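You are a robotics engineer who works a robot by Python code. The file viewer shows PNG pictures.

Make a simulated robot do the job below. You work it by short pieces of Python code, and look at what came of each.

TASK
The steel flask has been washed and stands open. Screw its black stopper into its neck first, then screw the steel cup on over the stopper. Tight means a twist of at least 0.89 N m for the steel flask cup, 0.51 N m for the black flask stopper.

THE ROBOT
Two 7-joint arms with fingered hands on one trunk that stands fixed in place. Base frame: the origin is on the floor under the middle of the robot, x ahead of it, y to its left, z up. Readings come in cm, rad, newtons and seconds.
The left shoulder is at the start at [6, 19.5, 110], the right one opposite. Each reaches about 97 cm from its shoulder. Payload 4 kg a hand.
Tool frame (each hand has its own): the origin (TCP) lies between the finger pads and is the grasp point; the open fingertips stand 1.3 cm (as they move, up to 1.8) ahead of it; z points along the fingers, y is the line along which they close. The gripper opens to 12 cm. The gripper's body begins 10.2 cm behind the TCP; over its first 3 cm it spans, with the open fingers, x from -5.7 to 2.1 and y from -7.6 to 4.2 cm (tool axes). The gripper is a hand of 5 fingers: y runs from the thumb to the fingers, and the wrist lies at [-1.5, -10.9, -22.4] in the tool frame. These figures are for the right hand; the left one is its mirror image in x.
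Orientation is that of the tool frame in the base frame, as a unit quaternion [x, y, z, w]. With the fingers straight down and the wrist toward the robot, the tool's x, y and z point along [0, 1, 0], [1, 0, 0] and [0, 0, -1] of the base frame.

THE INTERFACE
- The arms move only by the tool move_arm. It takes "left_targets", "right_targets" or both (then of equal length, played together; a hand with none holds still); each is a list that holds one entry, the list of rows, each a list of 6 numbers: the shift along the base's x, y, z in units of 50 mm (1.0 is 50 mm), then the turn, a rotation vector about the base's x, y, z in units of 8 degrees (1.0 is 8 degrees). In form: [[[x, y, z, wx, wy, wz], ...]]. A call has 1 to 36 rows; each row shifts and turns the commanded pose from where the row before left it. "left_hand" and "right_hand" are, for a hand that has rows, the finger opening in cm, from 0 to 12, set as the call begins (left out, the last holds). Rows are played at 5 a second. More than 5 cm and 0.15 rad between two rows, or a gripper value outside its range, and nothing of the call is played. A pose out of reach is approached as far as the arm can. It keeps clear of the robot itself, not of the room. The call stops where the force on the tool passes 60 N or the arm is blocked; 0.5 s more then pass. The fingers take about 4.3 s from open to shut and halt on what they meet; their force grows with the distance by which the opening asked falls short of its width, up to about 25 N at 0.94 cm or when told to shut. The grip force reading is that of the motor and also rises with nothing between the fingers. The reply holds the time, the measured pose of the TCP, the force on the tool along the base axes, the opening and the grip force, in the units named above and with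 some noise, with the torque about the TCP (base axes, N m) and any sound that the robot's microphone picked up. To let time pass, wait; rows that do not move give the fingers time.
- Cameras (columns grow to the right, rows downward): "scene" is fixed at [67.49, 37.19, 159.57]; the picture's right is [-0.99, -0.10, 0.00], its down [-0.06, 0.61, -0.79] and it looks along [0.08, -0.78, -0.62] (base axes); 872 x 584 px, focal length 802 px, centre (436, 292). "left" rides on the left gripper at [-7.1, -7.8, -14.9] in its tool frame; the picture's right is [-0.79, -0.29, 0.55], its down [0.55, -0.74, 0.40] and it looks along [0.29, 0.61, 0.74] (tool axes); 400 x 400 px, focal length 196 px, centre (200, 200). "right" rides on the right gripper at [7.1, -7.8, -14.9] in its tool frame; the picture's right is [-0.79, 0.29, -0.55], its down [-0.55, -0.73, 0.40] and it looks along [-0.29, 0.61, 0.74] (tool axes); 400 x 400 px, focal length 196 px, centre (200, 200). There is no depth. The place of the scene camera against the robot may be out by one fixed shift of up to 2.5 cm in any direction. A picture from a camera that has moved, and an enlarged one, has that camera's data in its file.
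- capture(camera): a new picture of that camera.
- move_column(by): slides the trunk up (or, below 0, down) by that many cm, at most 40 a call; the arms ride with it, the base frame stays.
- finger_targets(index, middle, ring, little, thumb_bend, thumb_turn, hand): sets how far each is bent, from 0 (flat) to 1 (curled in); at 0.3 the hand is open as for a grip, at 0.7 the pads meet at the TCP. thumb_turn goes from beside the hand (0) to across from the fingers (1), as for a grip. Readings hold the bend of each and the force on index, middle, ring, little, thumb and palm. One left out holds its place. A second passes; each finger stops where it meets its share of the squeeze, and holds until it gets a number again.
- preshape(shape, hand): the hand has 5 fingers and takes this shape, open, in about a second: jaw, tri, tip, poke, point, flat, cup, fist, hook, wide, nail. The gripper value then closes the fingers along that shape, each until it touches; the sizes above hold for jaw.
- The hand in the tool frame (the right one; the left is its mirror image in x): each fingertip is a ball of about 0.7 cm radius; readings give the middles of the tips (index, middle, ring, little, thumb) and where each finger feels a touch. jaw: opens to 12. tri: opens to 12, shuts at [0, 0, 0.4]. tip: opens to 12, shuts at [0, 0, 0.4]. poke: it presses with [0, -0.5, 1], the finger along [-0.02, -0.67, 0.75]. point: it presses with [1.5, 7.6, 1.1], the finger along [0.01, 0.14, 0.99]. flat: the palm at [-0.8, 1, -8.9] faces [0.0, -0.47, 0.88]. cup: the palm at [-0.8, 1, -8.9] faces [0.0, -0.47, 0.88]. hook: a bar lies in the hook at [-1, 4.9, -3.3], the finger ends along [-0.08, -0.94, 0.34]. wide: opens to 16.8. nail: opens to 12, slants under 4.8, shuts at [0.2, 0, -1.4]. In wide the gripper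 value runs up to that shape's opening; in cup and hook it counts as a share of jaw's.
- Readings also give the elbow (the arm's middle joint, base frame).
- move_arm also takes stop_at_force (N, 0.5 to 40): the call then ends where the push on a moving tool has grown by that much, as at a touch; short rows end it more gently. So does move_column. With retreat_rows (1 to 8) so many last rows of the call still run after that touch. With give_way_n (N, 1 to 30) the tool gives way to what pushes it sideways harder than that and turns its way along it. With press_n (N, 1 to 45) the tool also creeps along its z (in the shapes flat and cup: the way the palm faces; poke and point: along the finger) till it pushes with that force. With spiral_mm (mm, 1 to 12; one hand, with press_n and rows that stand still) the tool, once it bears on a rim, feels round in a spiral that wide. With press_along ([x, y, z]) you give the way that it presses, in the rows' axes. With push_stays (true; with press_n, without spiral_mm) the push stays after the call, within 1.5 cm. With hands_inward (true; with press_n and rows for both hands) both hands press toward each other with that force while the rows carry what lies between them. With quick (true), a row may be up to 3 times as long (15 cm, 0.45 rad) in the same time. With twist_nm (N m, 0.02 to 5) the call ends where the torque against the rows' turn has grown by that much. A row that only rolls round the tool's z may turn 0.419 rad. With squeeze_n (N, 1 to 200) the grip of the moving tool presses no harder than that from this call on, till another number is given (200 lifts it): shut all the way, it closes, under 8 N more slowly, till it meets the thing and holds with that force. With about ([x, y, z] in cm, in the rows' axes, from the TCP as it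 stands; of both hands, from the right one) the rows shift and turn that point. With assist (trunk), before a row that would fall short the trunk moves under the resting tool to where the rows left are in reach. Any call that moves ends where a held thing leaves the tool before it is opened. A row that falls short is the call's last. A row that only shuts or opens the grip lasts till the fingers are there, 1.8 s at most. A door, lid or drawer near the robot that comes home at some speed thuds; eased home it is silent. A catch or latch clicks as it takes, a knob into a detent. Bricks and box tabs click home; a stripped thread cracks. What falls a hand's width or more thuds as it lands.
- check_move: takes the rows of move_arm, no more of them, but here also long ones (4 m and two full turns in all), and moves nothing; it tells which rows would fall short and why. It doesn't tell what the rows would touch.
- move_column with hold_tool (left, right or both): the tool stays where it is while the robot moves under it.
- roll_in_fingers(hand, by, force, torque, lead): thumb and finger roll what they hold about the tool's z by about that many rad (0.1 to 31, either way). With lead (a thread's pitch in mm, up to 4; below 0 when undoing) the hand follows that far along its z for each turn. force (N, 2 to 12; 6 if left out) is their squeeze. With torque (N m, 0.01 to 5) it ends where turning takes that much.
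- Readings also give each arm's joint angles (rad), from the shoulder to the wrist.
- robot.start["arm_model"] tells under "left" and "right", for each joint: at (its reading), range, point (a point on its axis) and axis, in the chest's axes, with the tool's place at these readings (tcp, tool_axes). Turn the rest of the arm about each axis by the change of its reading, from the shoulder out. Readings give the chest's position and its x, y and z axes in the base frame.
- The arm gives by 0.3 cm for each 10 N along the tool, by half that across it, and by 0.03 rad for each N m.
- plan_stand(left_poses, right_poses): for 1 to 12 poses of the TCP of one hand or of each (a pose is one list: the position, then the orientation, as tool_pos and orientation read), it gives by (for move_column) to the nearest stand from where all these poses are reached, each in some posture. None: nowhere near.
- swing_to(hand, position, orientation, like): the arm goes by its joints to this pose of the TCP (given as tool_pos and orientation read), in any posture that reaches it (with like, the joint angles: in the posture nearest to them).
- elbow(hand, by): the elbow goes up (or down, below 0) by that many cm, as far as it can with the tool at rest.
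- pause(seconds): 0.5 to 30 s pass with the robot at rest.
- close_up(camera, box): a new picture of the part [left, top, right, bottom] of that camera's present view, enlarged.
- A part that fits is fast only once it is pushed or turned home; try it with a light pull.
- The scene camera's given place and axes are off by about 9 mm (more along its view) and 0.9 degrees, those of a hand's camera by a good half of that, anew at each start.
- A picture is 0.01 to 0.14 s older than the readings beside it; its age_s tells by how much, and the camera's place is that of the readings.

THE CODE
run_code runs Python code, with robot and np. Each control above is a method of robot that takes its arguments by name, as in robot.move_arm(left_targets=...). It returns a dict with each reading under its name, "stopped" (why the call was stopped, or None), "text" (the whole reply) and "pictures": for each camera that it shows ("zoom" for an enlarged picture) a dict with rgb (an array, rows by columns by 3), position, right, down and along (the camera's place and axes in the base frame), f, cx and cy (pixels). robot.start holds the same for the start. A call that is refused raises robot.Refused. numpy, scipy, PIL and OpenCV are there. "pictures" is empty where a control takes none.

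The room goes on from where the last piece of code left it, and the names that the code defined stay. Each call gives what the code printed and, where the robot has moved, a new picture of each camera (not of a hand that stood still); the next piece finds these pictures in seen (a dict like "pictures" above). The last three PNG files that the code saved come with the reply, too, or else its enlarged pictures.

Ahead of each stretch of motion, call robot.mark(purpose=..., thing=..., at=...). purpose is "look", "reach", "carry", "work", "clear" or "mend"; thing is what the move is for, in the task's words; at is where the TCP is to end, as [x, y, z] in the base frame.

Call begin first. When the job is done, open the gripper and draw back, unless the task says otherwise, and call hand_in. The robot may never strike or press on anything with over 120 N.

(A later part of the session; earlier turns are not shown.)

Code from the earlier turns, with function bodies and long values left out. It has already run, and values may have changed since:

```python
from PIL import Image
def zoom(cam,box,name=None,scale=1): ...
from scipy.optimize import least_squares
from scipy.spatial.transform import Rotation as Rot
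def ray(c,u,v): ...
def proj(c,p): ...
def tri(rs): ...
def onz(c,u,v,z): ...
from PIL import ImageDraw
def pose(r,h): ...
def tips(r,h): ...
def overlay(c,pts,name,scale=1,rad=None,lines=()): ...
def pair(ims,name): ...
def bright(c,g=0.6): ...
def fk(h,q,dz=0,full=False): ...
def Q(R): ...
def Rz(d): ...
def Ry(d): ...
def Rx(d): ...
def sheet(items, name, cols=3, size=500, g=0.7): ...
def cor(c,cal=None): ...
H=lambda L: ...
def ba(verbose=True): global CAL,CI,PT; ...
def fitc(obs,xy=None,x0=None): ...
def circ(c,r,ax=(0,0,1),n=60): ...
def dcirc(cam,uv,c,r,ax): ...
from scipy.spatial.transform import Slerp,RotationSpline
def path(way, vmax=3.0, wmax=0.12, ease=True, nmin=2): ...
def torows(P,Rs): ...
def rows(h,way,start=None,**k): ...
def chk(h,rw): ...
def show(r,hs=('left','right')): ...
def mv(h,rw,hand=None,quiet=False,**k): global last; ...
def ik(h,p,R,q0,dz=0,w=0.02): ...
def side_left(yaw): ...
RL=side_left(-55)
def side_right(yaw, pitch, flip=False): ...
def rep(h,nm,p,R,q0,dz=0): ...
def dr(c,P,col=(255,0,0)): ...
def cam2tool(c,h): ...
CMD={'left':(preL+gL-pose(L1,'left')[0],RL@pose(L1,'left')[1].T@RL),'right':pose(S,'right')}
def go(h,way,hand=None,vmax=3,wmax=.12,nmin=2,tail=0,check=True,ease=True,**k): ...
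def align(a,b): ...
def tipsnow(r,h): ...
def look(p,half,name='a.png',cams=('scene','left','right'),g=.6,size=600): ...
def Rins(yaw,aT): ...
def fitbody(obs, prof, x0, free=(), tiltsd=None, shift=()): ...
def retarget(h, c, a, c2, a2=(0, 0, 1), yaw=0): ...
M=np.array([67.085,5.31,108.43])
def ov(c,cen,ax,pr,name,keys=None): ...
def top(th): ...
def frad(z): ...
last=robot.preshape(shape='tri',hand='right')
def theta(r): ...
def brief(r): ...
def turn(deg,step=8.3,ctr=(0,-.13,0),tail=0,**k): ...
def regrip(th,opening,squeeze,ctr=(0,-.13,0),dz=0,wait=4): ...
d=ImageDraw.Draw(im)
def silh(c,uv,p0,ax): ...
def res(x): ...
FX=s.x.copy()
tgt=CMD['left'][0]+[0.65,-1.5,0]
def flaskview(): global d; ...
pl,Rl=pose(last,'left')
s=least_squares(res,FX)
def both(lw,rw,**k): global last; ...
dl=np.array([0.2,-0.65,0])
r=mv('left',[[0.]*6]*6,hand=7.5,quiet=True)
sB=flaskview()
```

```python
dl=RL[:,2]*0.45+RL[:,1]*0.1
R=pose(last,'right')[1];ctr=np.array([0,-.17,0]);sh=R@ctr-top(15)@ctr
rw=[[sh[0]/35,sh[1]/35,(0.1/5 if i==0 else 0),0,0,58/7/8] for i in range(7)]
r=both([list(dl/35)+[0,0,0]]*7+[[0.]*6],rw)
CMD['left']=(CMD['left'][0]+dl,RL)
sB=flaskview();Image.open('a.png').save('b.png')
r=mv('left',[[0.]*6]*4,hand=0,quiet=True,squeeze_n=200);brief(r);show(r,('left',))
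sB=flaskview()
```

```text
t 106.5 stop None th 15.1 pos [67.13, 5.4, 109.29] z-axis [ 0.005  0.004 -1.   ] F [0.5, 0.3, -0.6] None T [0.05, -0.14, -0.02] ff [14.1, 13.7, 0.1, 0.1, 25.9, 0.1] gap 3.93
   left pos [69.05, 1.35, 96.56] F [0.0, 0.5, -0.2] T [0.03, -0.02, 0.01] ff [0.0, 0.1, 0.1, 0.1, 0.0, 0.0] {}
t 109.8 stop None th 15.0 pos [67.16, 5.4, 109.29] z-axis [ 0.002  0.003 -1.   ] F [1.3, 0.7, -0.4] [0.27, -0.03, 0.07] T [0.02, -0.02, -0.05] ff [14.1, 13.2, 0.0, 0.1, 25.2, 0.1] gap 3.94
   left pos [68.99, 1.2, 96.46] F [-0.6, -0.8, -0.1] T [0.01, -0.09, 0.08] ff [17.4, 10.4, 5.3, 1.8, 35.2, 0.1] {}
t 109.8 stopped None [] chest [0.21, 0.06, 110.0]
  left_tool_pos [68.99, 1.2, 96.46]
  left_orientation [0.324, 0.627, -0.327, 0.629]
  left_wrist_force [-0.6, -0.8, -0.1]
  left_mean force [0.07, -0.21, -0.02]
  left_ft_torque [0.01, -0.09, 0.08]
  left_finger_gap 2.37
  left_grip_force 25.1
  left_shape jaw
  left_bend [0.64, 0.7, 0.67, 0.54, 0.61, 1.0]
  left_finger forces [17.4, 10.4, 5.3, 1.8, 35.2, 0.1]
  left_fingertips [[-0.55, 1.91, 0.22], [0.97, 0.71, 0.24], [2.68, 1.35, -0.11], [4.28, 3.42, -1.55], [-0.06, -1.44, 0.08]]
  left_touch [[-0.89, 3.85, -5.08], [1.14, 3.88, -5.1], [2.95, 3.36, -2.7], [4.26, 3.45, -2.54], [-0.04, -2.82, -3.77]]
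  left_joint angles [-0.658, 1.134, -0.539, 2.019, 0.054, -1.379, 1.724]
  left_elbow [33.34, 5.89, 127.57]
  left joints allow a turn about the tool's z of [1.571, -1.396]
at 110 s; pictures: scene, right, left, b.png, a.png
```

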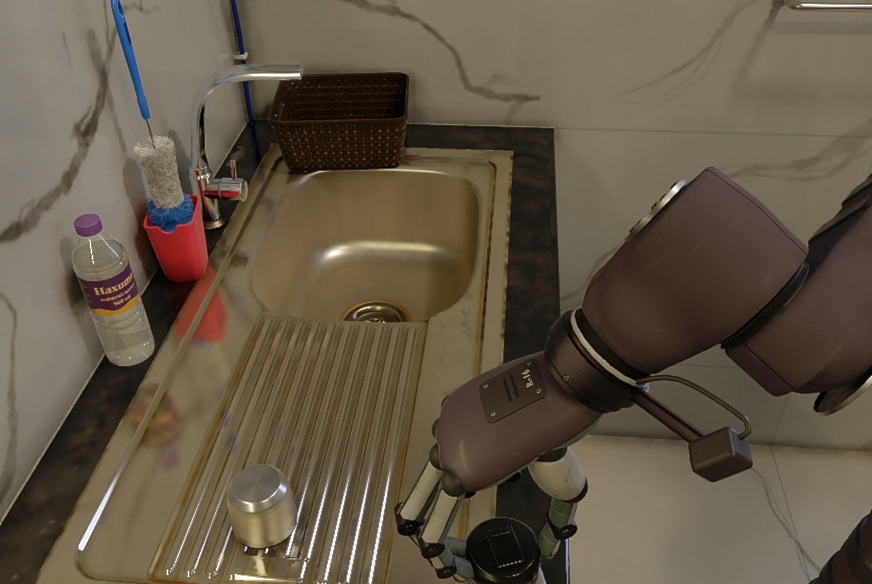

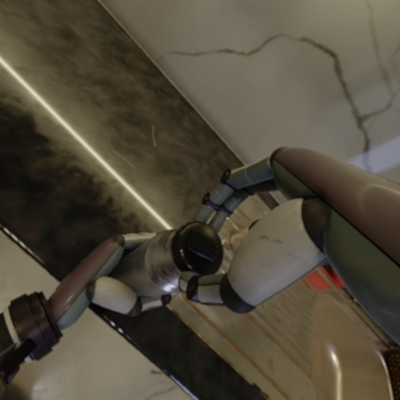

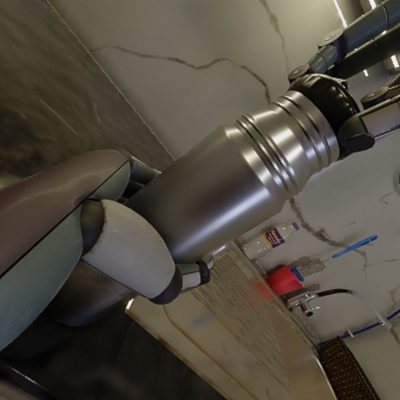

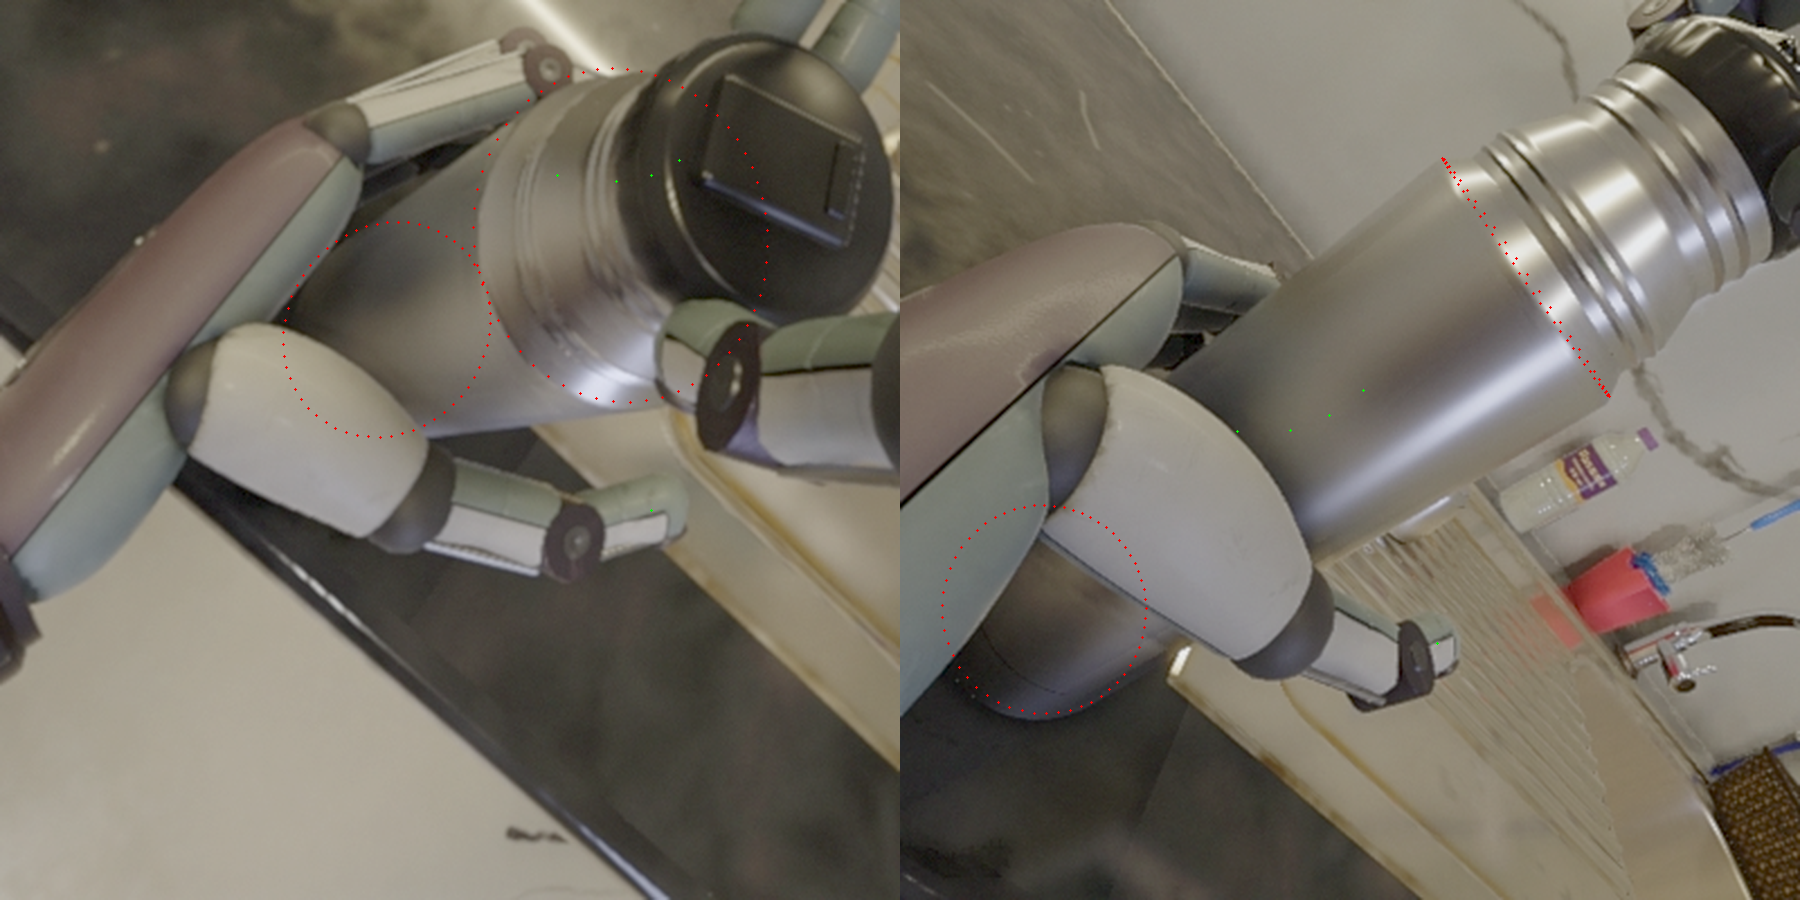

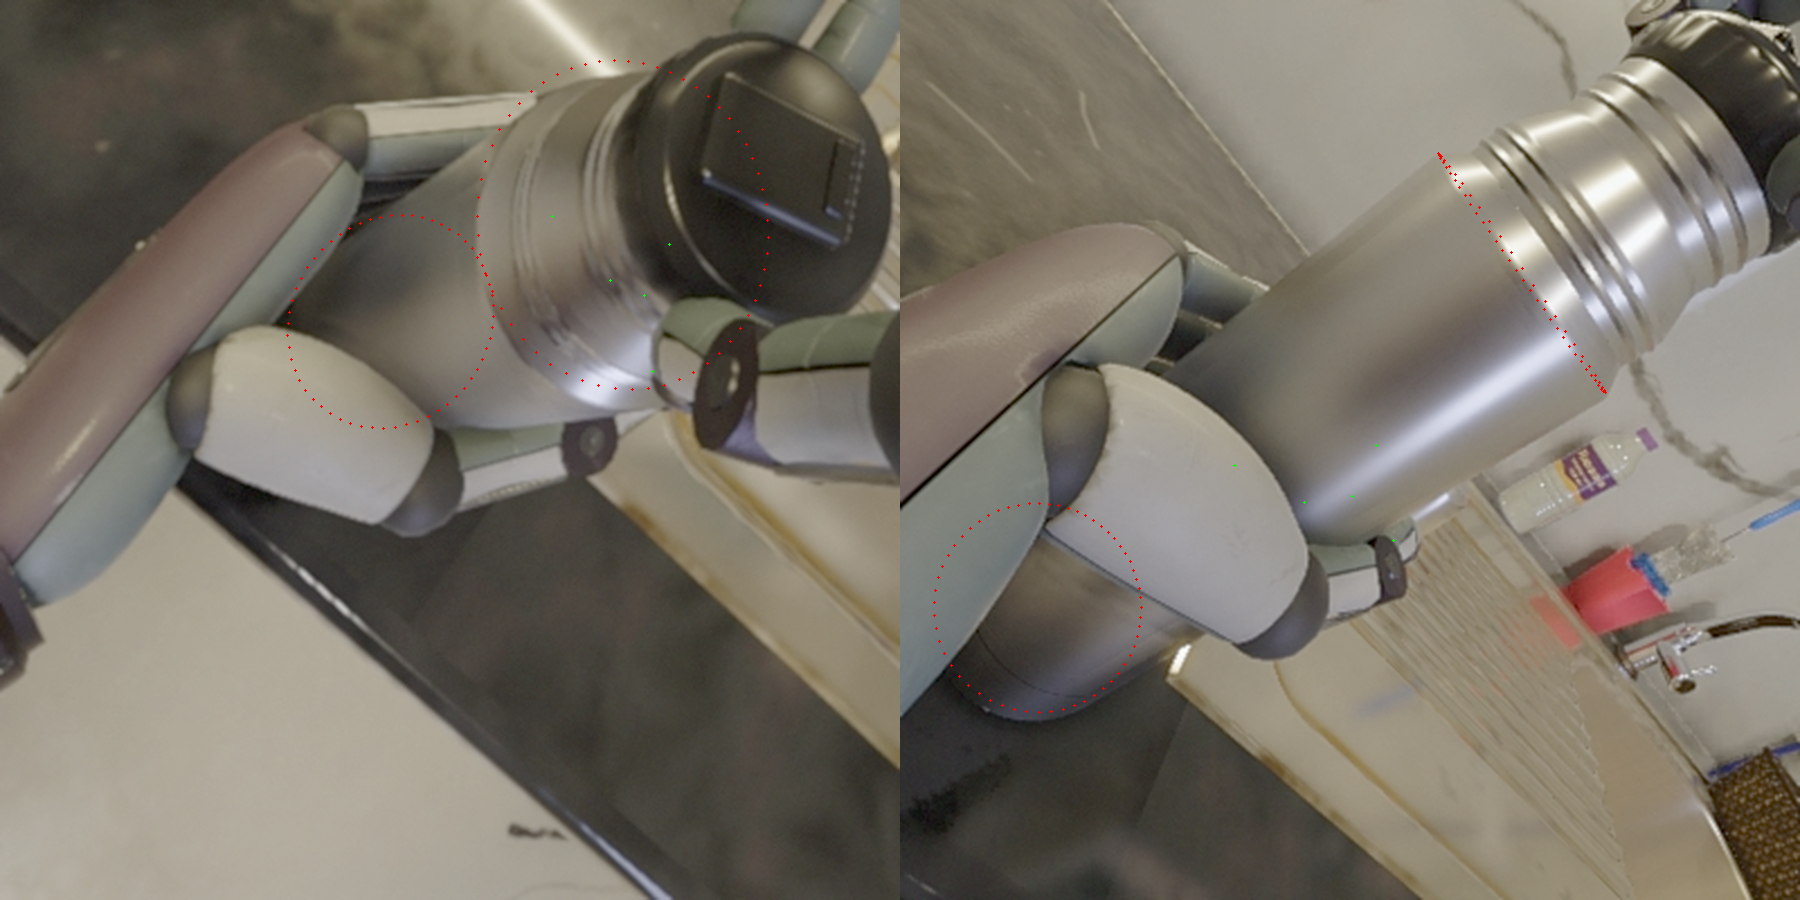

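```python
robot.mark(purpose='work',thing='black flask stopper',at=[67.15,5.35,109.3])
r=turn(-40,step=2,ctr=(0,-.17,0),press_n=4,twist_nm=0.62)
print(r['right_touch'],r['left_touch'],r['left_fingertips'])
sB=flaskview()
sh10=look(M+[0,0,1],3.5,'b.png',cams=('left','right'),size=750)
```

```text
t 113.7 stop stopped in row 10 (right hand): the torque grew by the amount asked; the commanded pose is now the measured one th -1.1 pos [67.2, 5.43, 109.32] z-axis [ 0.001  0.001 -1.   ] F [-0.1, -0.1, 0.9] None T [0.01, -0.01, 0.56] ff [14.5, 9.9, 0.0, 0.1, 24.0, 0.1] gap 3.91
   left pos [68.92, 1.25, 96.53] F [-1.6, 0.9, 0.5] T [0.01, -0.12, -0.52] ff [16.7, 10.5, 5.7, 2.4, 31.1, 0.0] {'stopped in row 10 (right hand)': 'the torque grew by the amount asked; the commanded pose is now the measured one'}
[[0.87, 2.24, 0.48], [-0.73, 2.33, 0.41], None, None, [0.03, -2.83, 0.39]] [[-0.97, 3.84, -5.03], [1.19, 3.89, -5.01], [3.13, 3.53, -2.58], [4.25, 4.11, -3.62], [-0.08, -2.81, -3.76]] [[-0.45, 1.84, 0.2], [1.07, 0.69, 0.25], [2.68, 1.35, -0.11], [4.16, 3.34, -1.45], [0.01, -1.35, 0.08]]
at 114 s; pictures: scene, right, a.png, b.png
```

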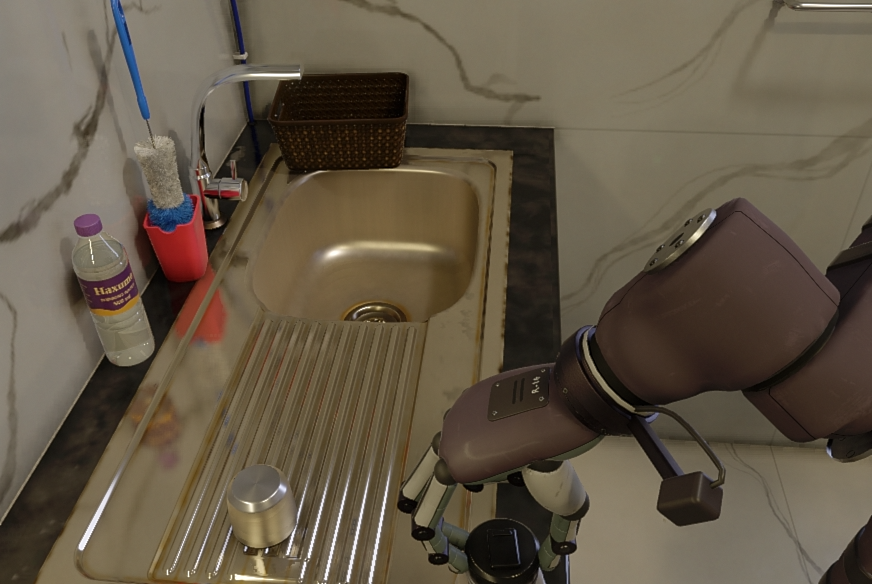

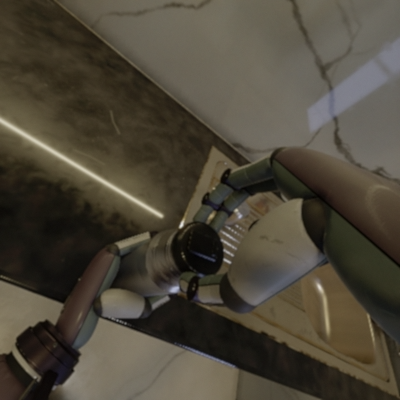

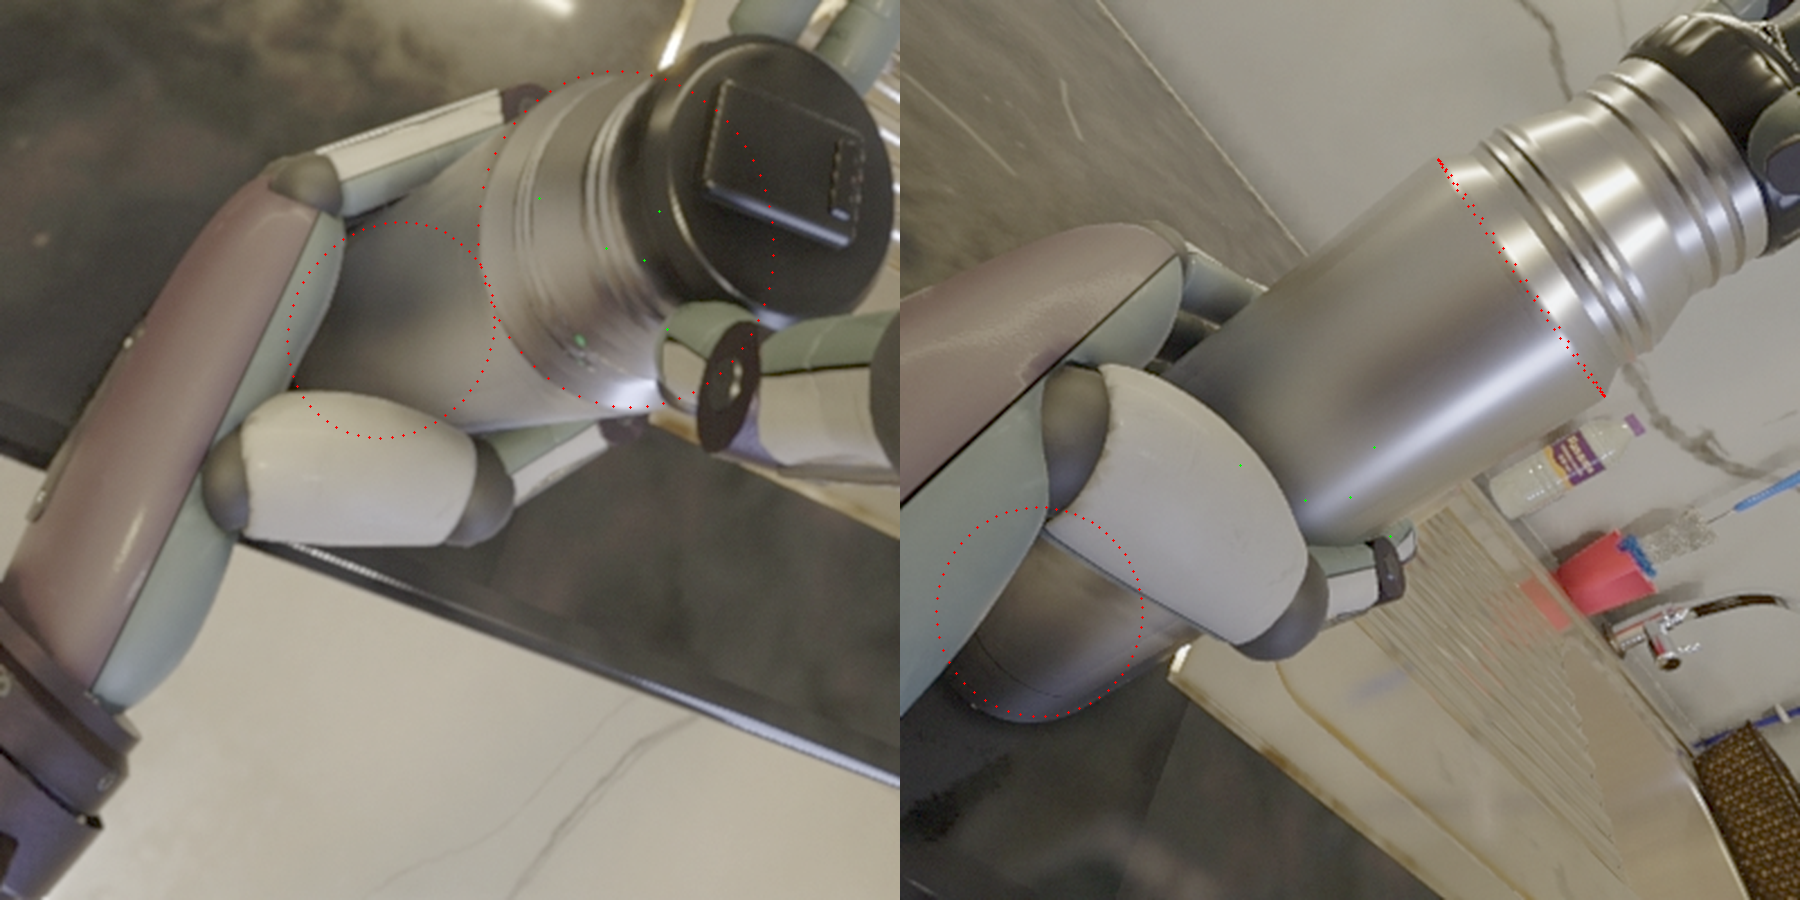

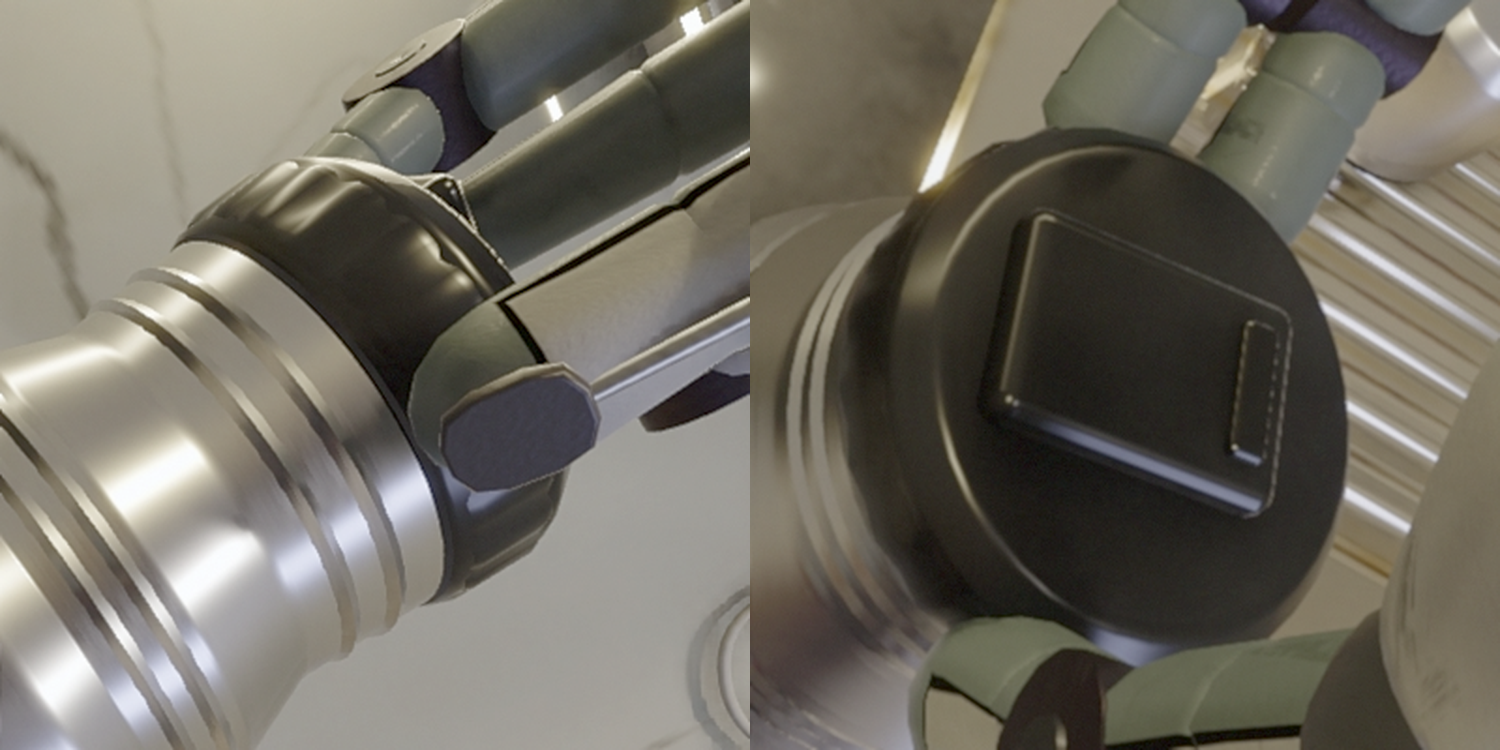

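```python
r=turn(-4.5,step=1.5,ctr=(0,-.17,0),tail=2,twist_nm=0.25)
print(r['right_touch'])
```

```text
t 115.6 stop None th -5.3 pos [67.24, 5.42, 109.33] z-axis [ 0.     0.003 -1.   ] F [0.5, -0.2, 0.2] [0.11, -1.0, 0.33] T [0.01, 0.02, 0.73] ff [15.5, 10.2, 0.0, 0.1, 25.7, 0.0] gap 3.89
   left pos [68.92, 1.23, 96.54] F [1.1, 2.0, -0.2] T [-0.01, -0.09, -0.76] ff [16.6, 10.1, 7.5, 0.0, 30.3, 0.0] {}
[[0.8, 2.25, 0.51], [-0.78, 2.38, 0.39], None, None, [-0.05, -2.8, 0.41]]
at 116 s; pictures: scene, right
```

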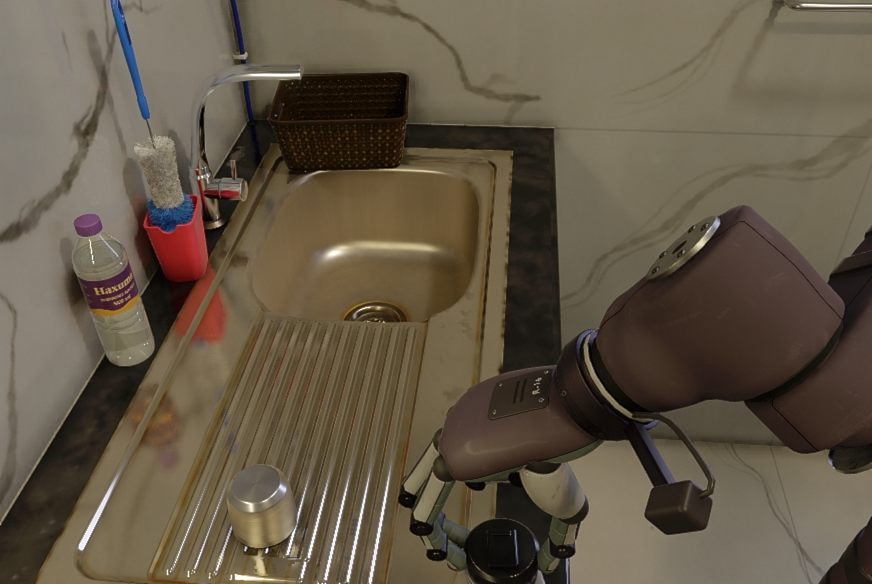

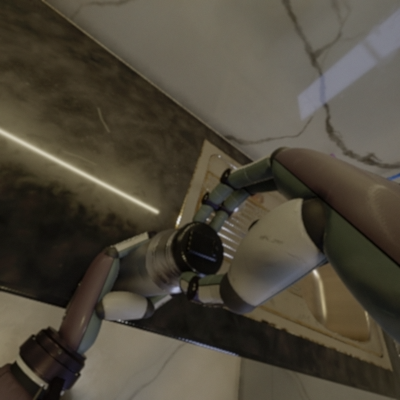

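```python
CC=PT['cupc'].copy()
RC=side_right(42,53)
tipT=np.array([0,-.1,.45])
gC=np.r_[CC[:2],89.4]-RC@tipT
robot.mark(purpose='clear',thing='black flask stopper',at=[67.2,5.4,113.5])
p,R=pose(last,'right');R=top(theta(last)-1.0);CMD['right']=(p,R)
Rh=Slerp([0,1],Rot.from_matrix([R,RC]))(0.5).as_matrix()
way=[(p+[0,0,3],R),([77,-3,113],Rh),(gC+[-1.5,0,10],RC),(gC+[0,0,5],RC)]
rw=rows('right',way+[(gC,RC)],start=CMD['right']);chk('right',rw)
r=mv('right',[[0.]*6]*4,hand=7,quiet=True);brief(r)
CMD['right']=pose(r,'right')
robot.mark(purpose='reach',thing='steel flask cup',at=[float(v) for v in gC])
r=go('right',way,hand=9.5,vmax=3,tail=1)
sh11=look(CC-[0,0,2],5.5)
sh12=look(M+[0,0,0],4.5,'b.png',cams=('scene','left'),size=800)
```

```text
18 every row is in reach
right fingertips at the last pose, as now bent (base frame): [[94.3, -13.6, 89.9], [93.3, -14.7, 88.9], [86.5, -16.4, 94.6], [85.4, -17.3, 94.1], [89.9, -9.9, 89.4]]
t 117.4 stop None th -6.6 pos [67.25, 5.41, 109.32] z-axis [ 0.     0.003 -1.   ] F [0.1, -0.4, -0.2] [0.17, -0.07, 0.01] T [0.0, -0.01, 0.01] ff [0.0, 0.1, 0.0, 0.0, 0.0, 0.0] gap 7.04
   left pos [68.99, 1.1, 96.53] F [0.8, -0.8, 0.0] T [-0.03, -0.12, -0.02] ff [15.4, 9.2, 6.9, 2.4, 31.7, 0.0] {}
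t 121.9 stopped None [] chest [0.34, -0.06, 110.05]
  right_tool_pos [91.79, -12.38, 94.77]
  right_orientation [0.886, 0.339, 0.296, -0.113]
  right_wrist_force [0.1, 0.2, 0.6]
  right_ft_torque [0.04, -0.03, -0.01]
  right_finger_gap 9.62
  right_grip_force 0.2
  right_shape tri
  right_bend [0.38, 0.38, 0.95, 0.96, 0.38, 0.99]
  right_finger forces [0.1, 0.0, 0.0, 0.0, 0.0, 0.1]
  right_fingertips [[0.94, 5.52, 0.47], [-0.91, 5.49, 0.51], [-2.39, -0.99, -6.61], [-3.77, -1.14, -7.33], [0.04, -5.47, 0.44]]
  right_joint angles [-0.264, 1.127, -0.319, 1.1, -1.194, 0.276, 2.213]
  right_elbow [38.62, -16.62, 124.12]
  right joints allow a turn about the tool's z of [0.524, 0.0]
at 122 s; pictures: scene, right, a.png, b.png
```

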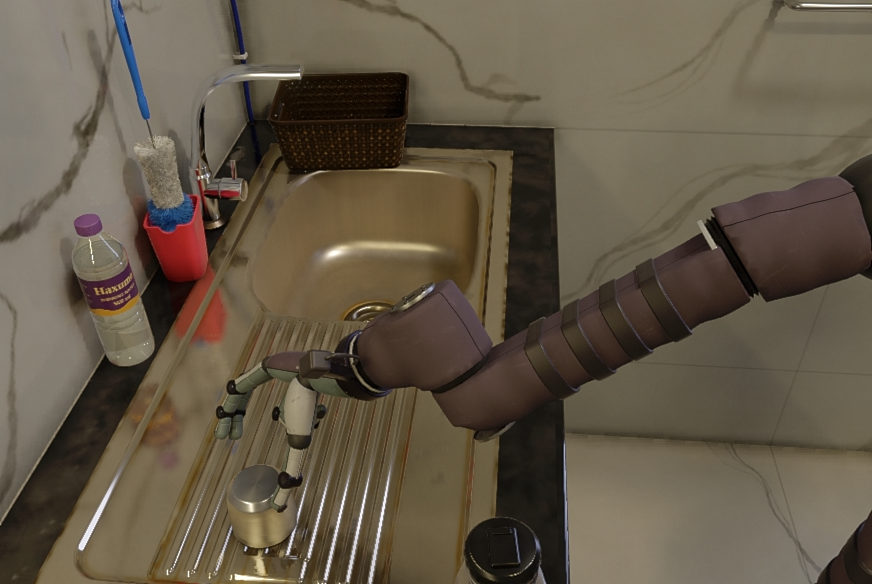

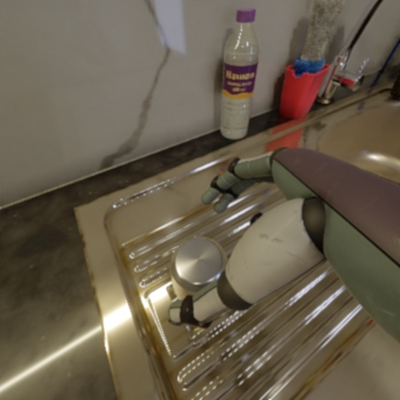

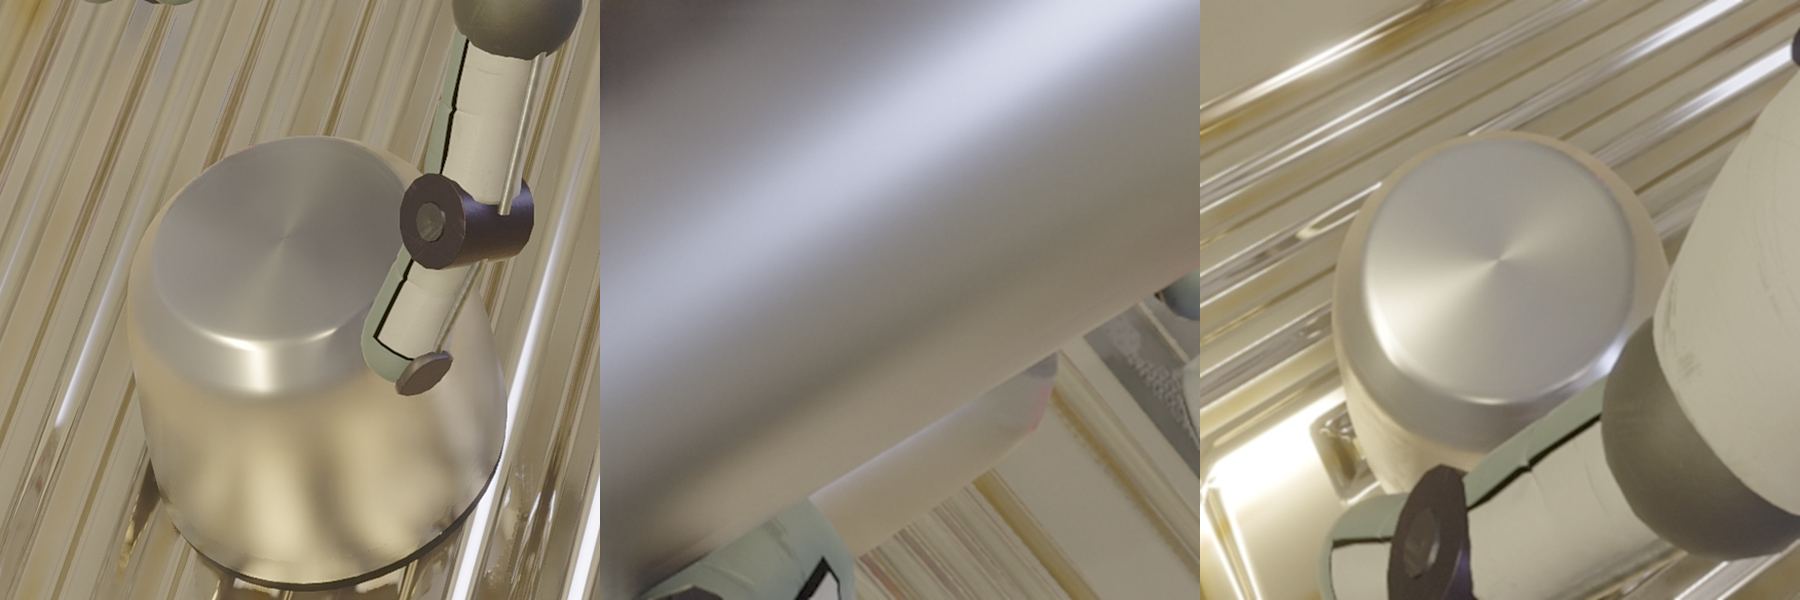

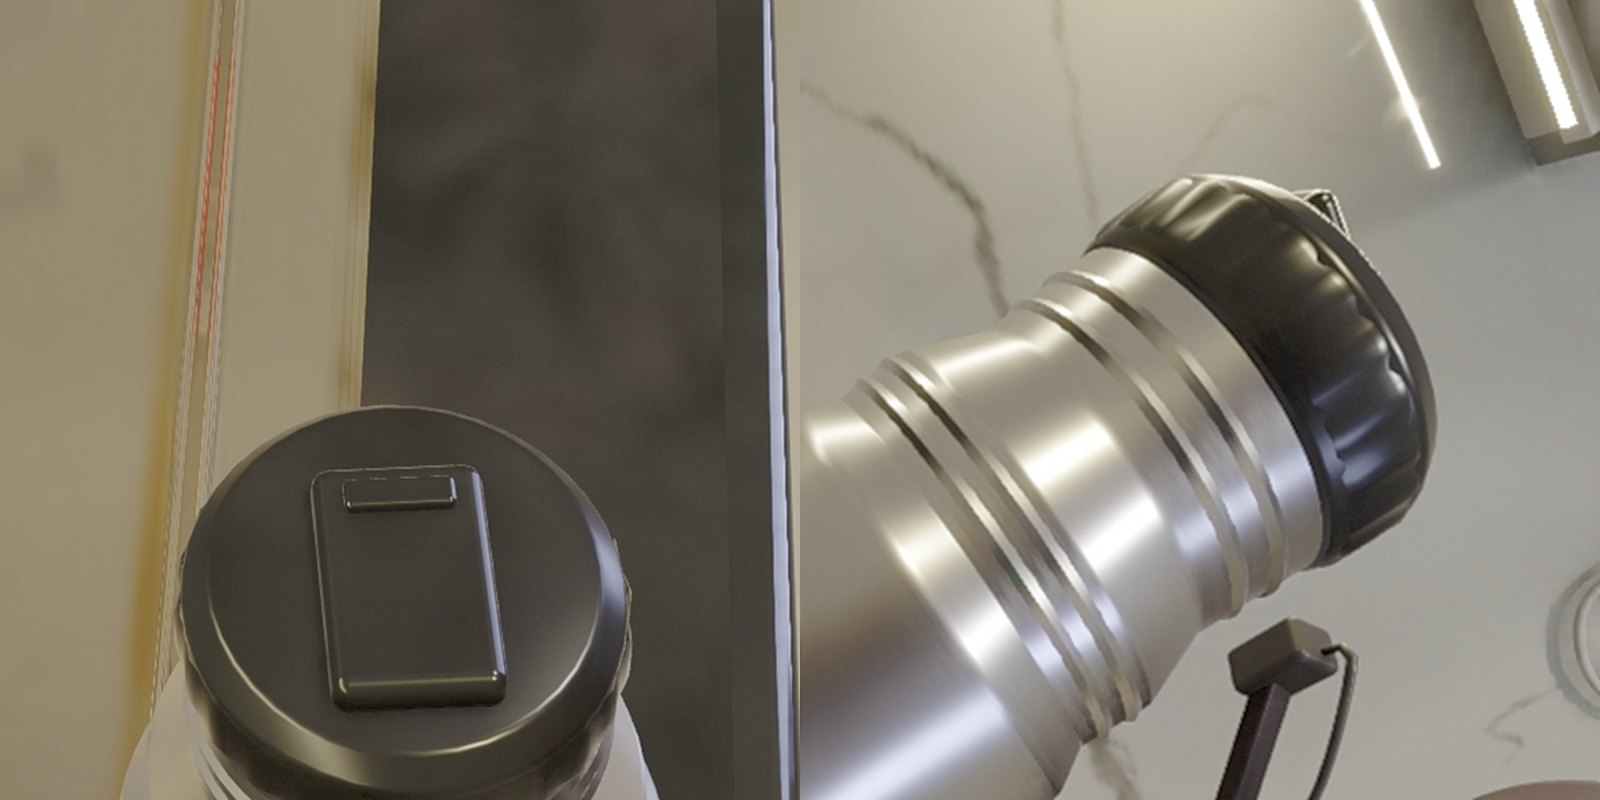

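```python
c2=onz(cor(sh11[2]),1499,260,92.0);pr_,Rr_=cam2tool(sh11[2],'right');print(c2,CC,pr_-CMD['right'][0])
off=(c2-CC)*0.7-(pr_-CMD['right'][0]);off[2]=0
gC2=gC+off
r=go('right',[(gC2,RC)],vmax=1.2,tail=1,quiet=True);brief(r);print(r['right_joint angles'])
r=mv('right',[[0.]*6]*3,hand=0,squeeze_n=12)
sh11=look(CC-[0,0,2.5],6,cams=('scene','right'),size=800)
```

```text
[ 92.036 -12.003  92.   ] [ 92.011 -11.987  92.007] [0.103 0.013 0.027]
t 123.7 stop None th -48.1 pos [91.67, -12.42, 89.86] z-axis [ 0.448  0.401 -0.799] F [-0.2, 0.1, -0.7] None T [-0.03, 0.0, 0.02] ff [0.0, 0.0, 0.0, 0.0, 0.0, 0.0] gap 9.62
   left pos [68.98, 1.1, 96.53] F [0.5, 0.0, 0.5] T [-0.03, -0.11, -0.03] ff [14.2, 8.7, 8.2, 2.5, 30.2, 0.0] {}
[-0.319, 1.234, -0.517, 1.107, -1.203, 0.138, 2.386]
t 126.5 stopped None [] chest [0.35, -0.06, 110.05]
  right_tool_pos [91.65, -12.37, 89.86]
  right_orientation [0.886, 0.339, 0.296, -0.113]
  right_wrist_force [-0.1, -0.4, 0.0]
  right_mean force [0.03, 0.02, 0.09]
  right_ft_torque [0.0, 0.02, 0.01]
  right_finger_gap 5.5
  right_grip_force 12.1
  right_shape tri
  right_bend [0.52, 0.53, 1.0, 1.0, 0.5, 1.0]
  right_finger forces [6.8, 6.9, 0.1, 0.0, 13.2, 0.1]
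  right_fingertips [[0.94, 3.36, 0.52], [-0.9, 3.34, 0.45], [-2.37, -0.81, -7.73], [-3.76, -0.78, -8.24], [-0.01, -3.99, 0.4]]
  right_touch [[0.83, 2.89, 0.42], [-0.8, 2.76, 0.58], None, None, [0.13, -3.52, 0.53]]
  right_joint angles [-0.321, 1.234, -0.518, 1.108, -1.203, 0.136, 2.388]
  right_elbow [39.06, -13.96, 121.08]
  right joints allow a turn about the tool's z of [0.524, 0.0]
at 126 s; pictures: scene, right, a.png
```

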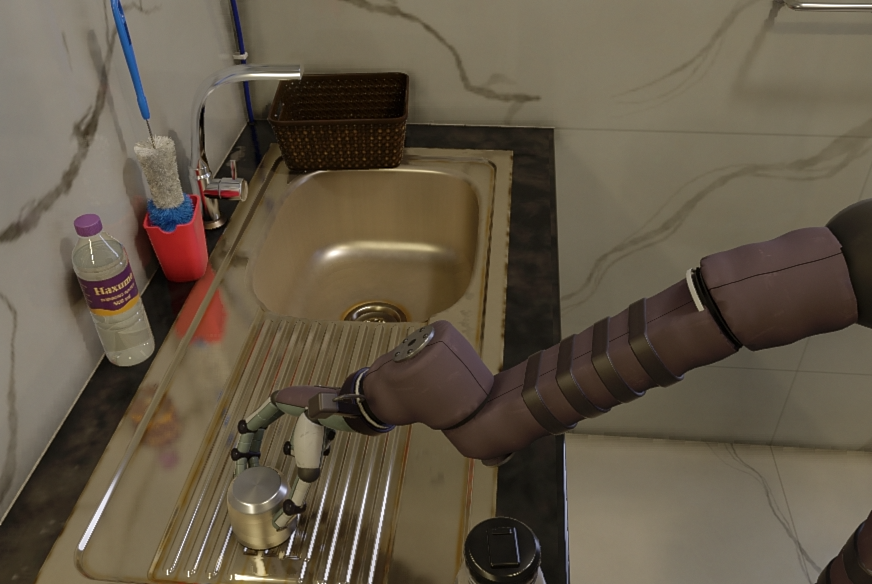

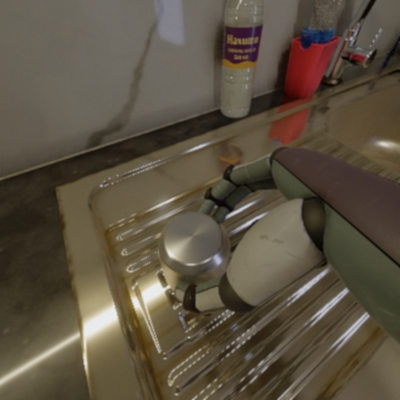

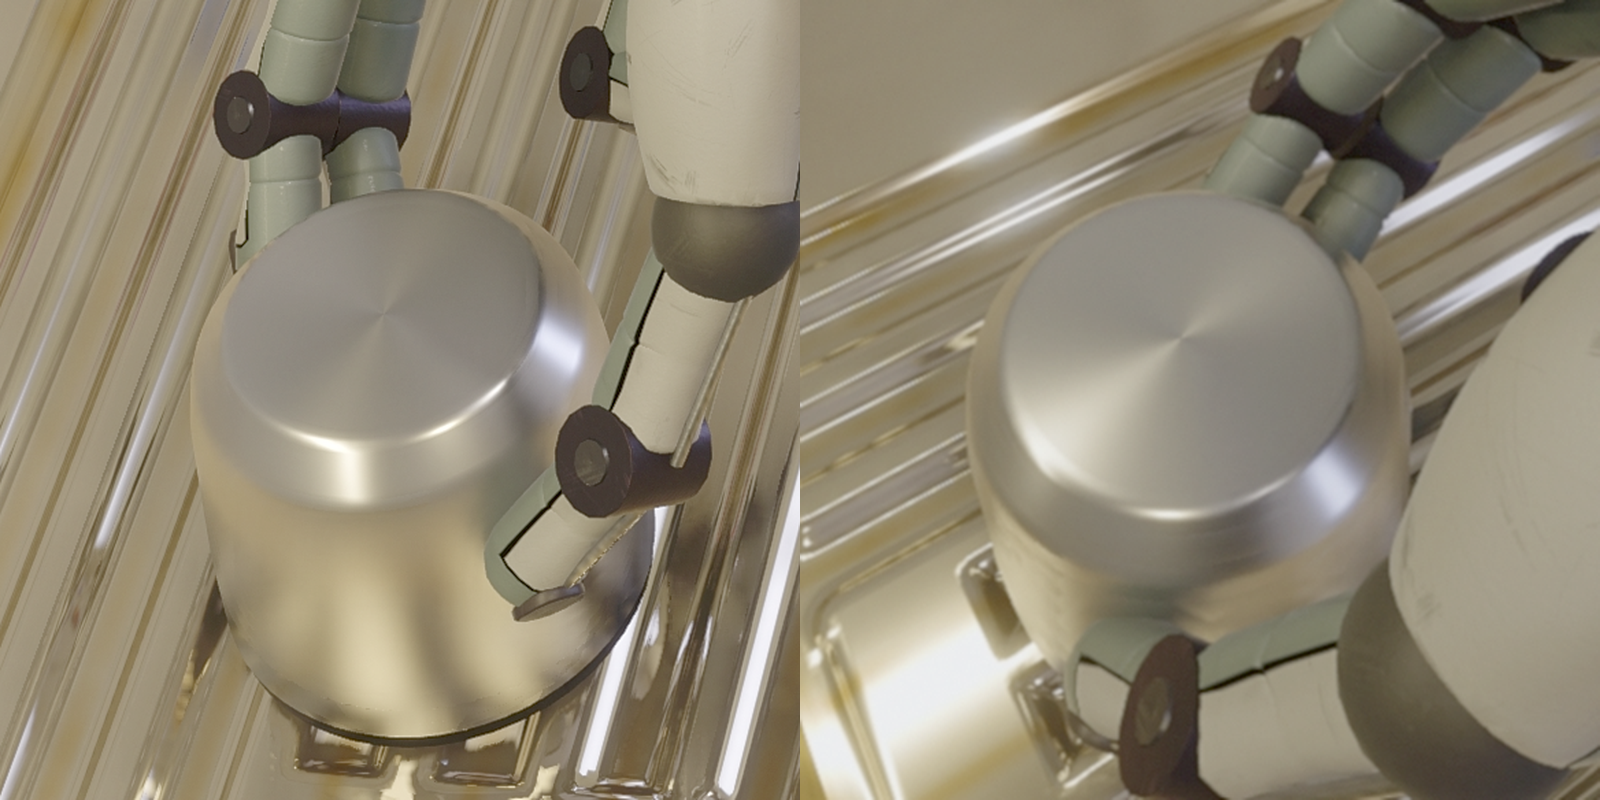

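```python
ct,e=tri([ray(cor(sh11[0]),383,316),ray(cor(sh11[1]),1182,338)]);print(ct,e,onz(cor(sh11[0]),383,316,92.0))
print('bottom',fitc([(sh11[0],[(400,747),(300,722),(500,727),(580,674),(630,610)])],None,[92,-12,85.6,3.37])[0])
b=least_squares(lambda x:[np.linalg.norm(onz(cor(sh11[0]),u,v,85.62)[:2]-x)-3.35 for u,v in [(400,747),(300,722),(500,727),(580,674),(630,610)]],[92,-12]).x;print(b)
# flask top from the scene camera
ft=least_squares(lambda x:[np.linalg.norm(onz(cor(sh12[0]),u,v,109.8)[:2]-x[:2])-x[2] for u,v in [(209,580),(232,668),(290,728),(390,755),(500,727),(570,665),(598,580),(400,406),(280,445),(520,444)]],[67,5,2.3]).x;print('flask top',ft)
cb=np.r_[onz(cor(sh11[0]),383,316,92.0)[:2],85.62]
pH,RH=retarget('right',cb,[0,0,1],np.r_[ft[:2],111.0],yaw=88)
p,R=CMD['right']
way=[(p+[-.3,0,3],R),(p+[-7,3,15],Rz(18)@R),(pH+[6,-4,2.5],Rz(65)@R),(pH+[0,0,1.2],RH),(pH,RH)]
rw=rows('right',way,start=CMD['right'],vmax=3,wmax=.13)+[[0,0,-1.2,0,0,0]]+[[0,0,0,0,0,-15/8]]*10
chk('right',rw)
```

```text
[ 91.895 -11.766  91.983] [np.float64(0.036417826219748546), np.float64(0.03641782621975558)] [ 91.925 -11.776  92.   ]
bottom [ 67.708  37.517 157.466   0.   ]
[ 92.043 -11.765]
flask top [67.179  5.232  2.288]
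29 right hand would fall short: row 25, 26, 27, 28, 29 (row 25: the arm would meet the other arm; short by 0.0 cm and 0.087 rad; the last pose is in reach with the trunk moved by 5.0 cm; with assist the robot looks for a place from which the rows are in reach)
right fingertips at the last pose, as now bent (base frame): [[67.4, 1.4, 109.3], [66.1, 2.0, 108.2], [61.7, 8.0, 113.8], [60.3, 8.5, 113.5], [69.2, 8.7, 108.8]]
at 126 s; pictures: scene
```

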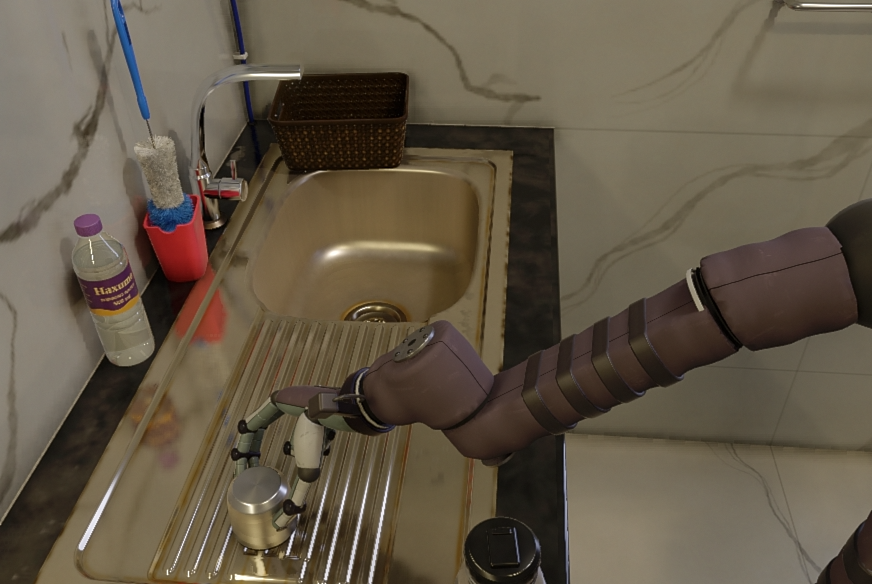

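```python
cb=np.r_[91.97,-11.77,85.62]
for yw in (102,96,88):
    pH,RH=retarget('right',cb,[0,0,1],np.r_[ft[:2],110.9],yaw=yw)
    way=[(p+[-.3,0,3],R),(p+[-7,3,15],Rz(20)@R),(pH+[6,-4,2.5],Rz(65)@R),(pH+[0,0,1.0],RH),(pH,RH)]
    rw=rows('right',way,start=CMD['right'],vmax=3,wmax=.13)
    if robot.check_move(right_targets=[rw+[[0,0,-1.2,0,0,0]]])['text'].startswith('every'):break
print(yw)
robot.mark(purpose='carry',thing='steel flask cup',at=[float(v) for v in pH-[0,0,5.6]])
r=go('right',way,vmax=3,wmax=.13,tail=1)
sa=sheet([('scene',503,509,75)],'a.png',cols=1,size=900,g=.6)[0]
sb=sheet([('left',325,105,75)],'b.png',cols=1,size=900,g=.6)[0]
sc=sheet([('right',190,260,60)],'c.png',cols=1,size=800,g=.6)[0]
```

```text
102
t 131.2 stopped None [] chest [0.34, -0.06, 110.1]
  right_tool_pos [67.77, 5.1, 114.89]
  right_orientation [0.292, 0.902, 0.098, -0.304]
  right_wrist_force [0.1, -0.3, 0.1]
  right_ft_torque [0.01, 0.04, -0.01]
  right_finger_gap 5.44
  right_grip_force 12.4
  right_shape tri
  right_bend [0.52, 0.53, 1.0, 1.0, 0.5, 1.0]
  right_finger forces [6.7, 8.3, 0.0, 0.1, 14.5, 0.0]
  right_fingertips [[0.94, 3.36, 0.52], [-0.9, 3.34, 0.45], [-2.5, -0.59, -7.92], [-3.77, -0.65, -8.35], [-0.16, -4.02, 0.41]]
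  right_touch [[0.82, 2.91, 0.51], [-0.8, 2.89, 0.37], None, None, [0.07, -3.51, 0.46]]
  right_joint angles [0.047, 1.152, 1.297, 0.66, -0.644, 1.468, -0.101]
  right_elbow [38.7, -22.31, 123.37]
  right joints allow a turn about the tool's z of [1.222, -0.175]
at 131 s; pictures: scene, right, a.png, b.png, c.png
```

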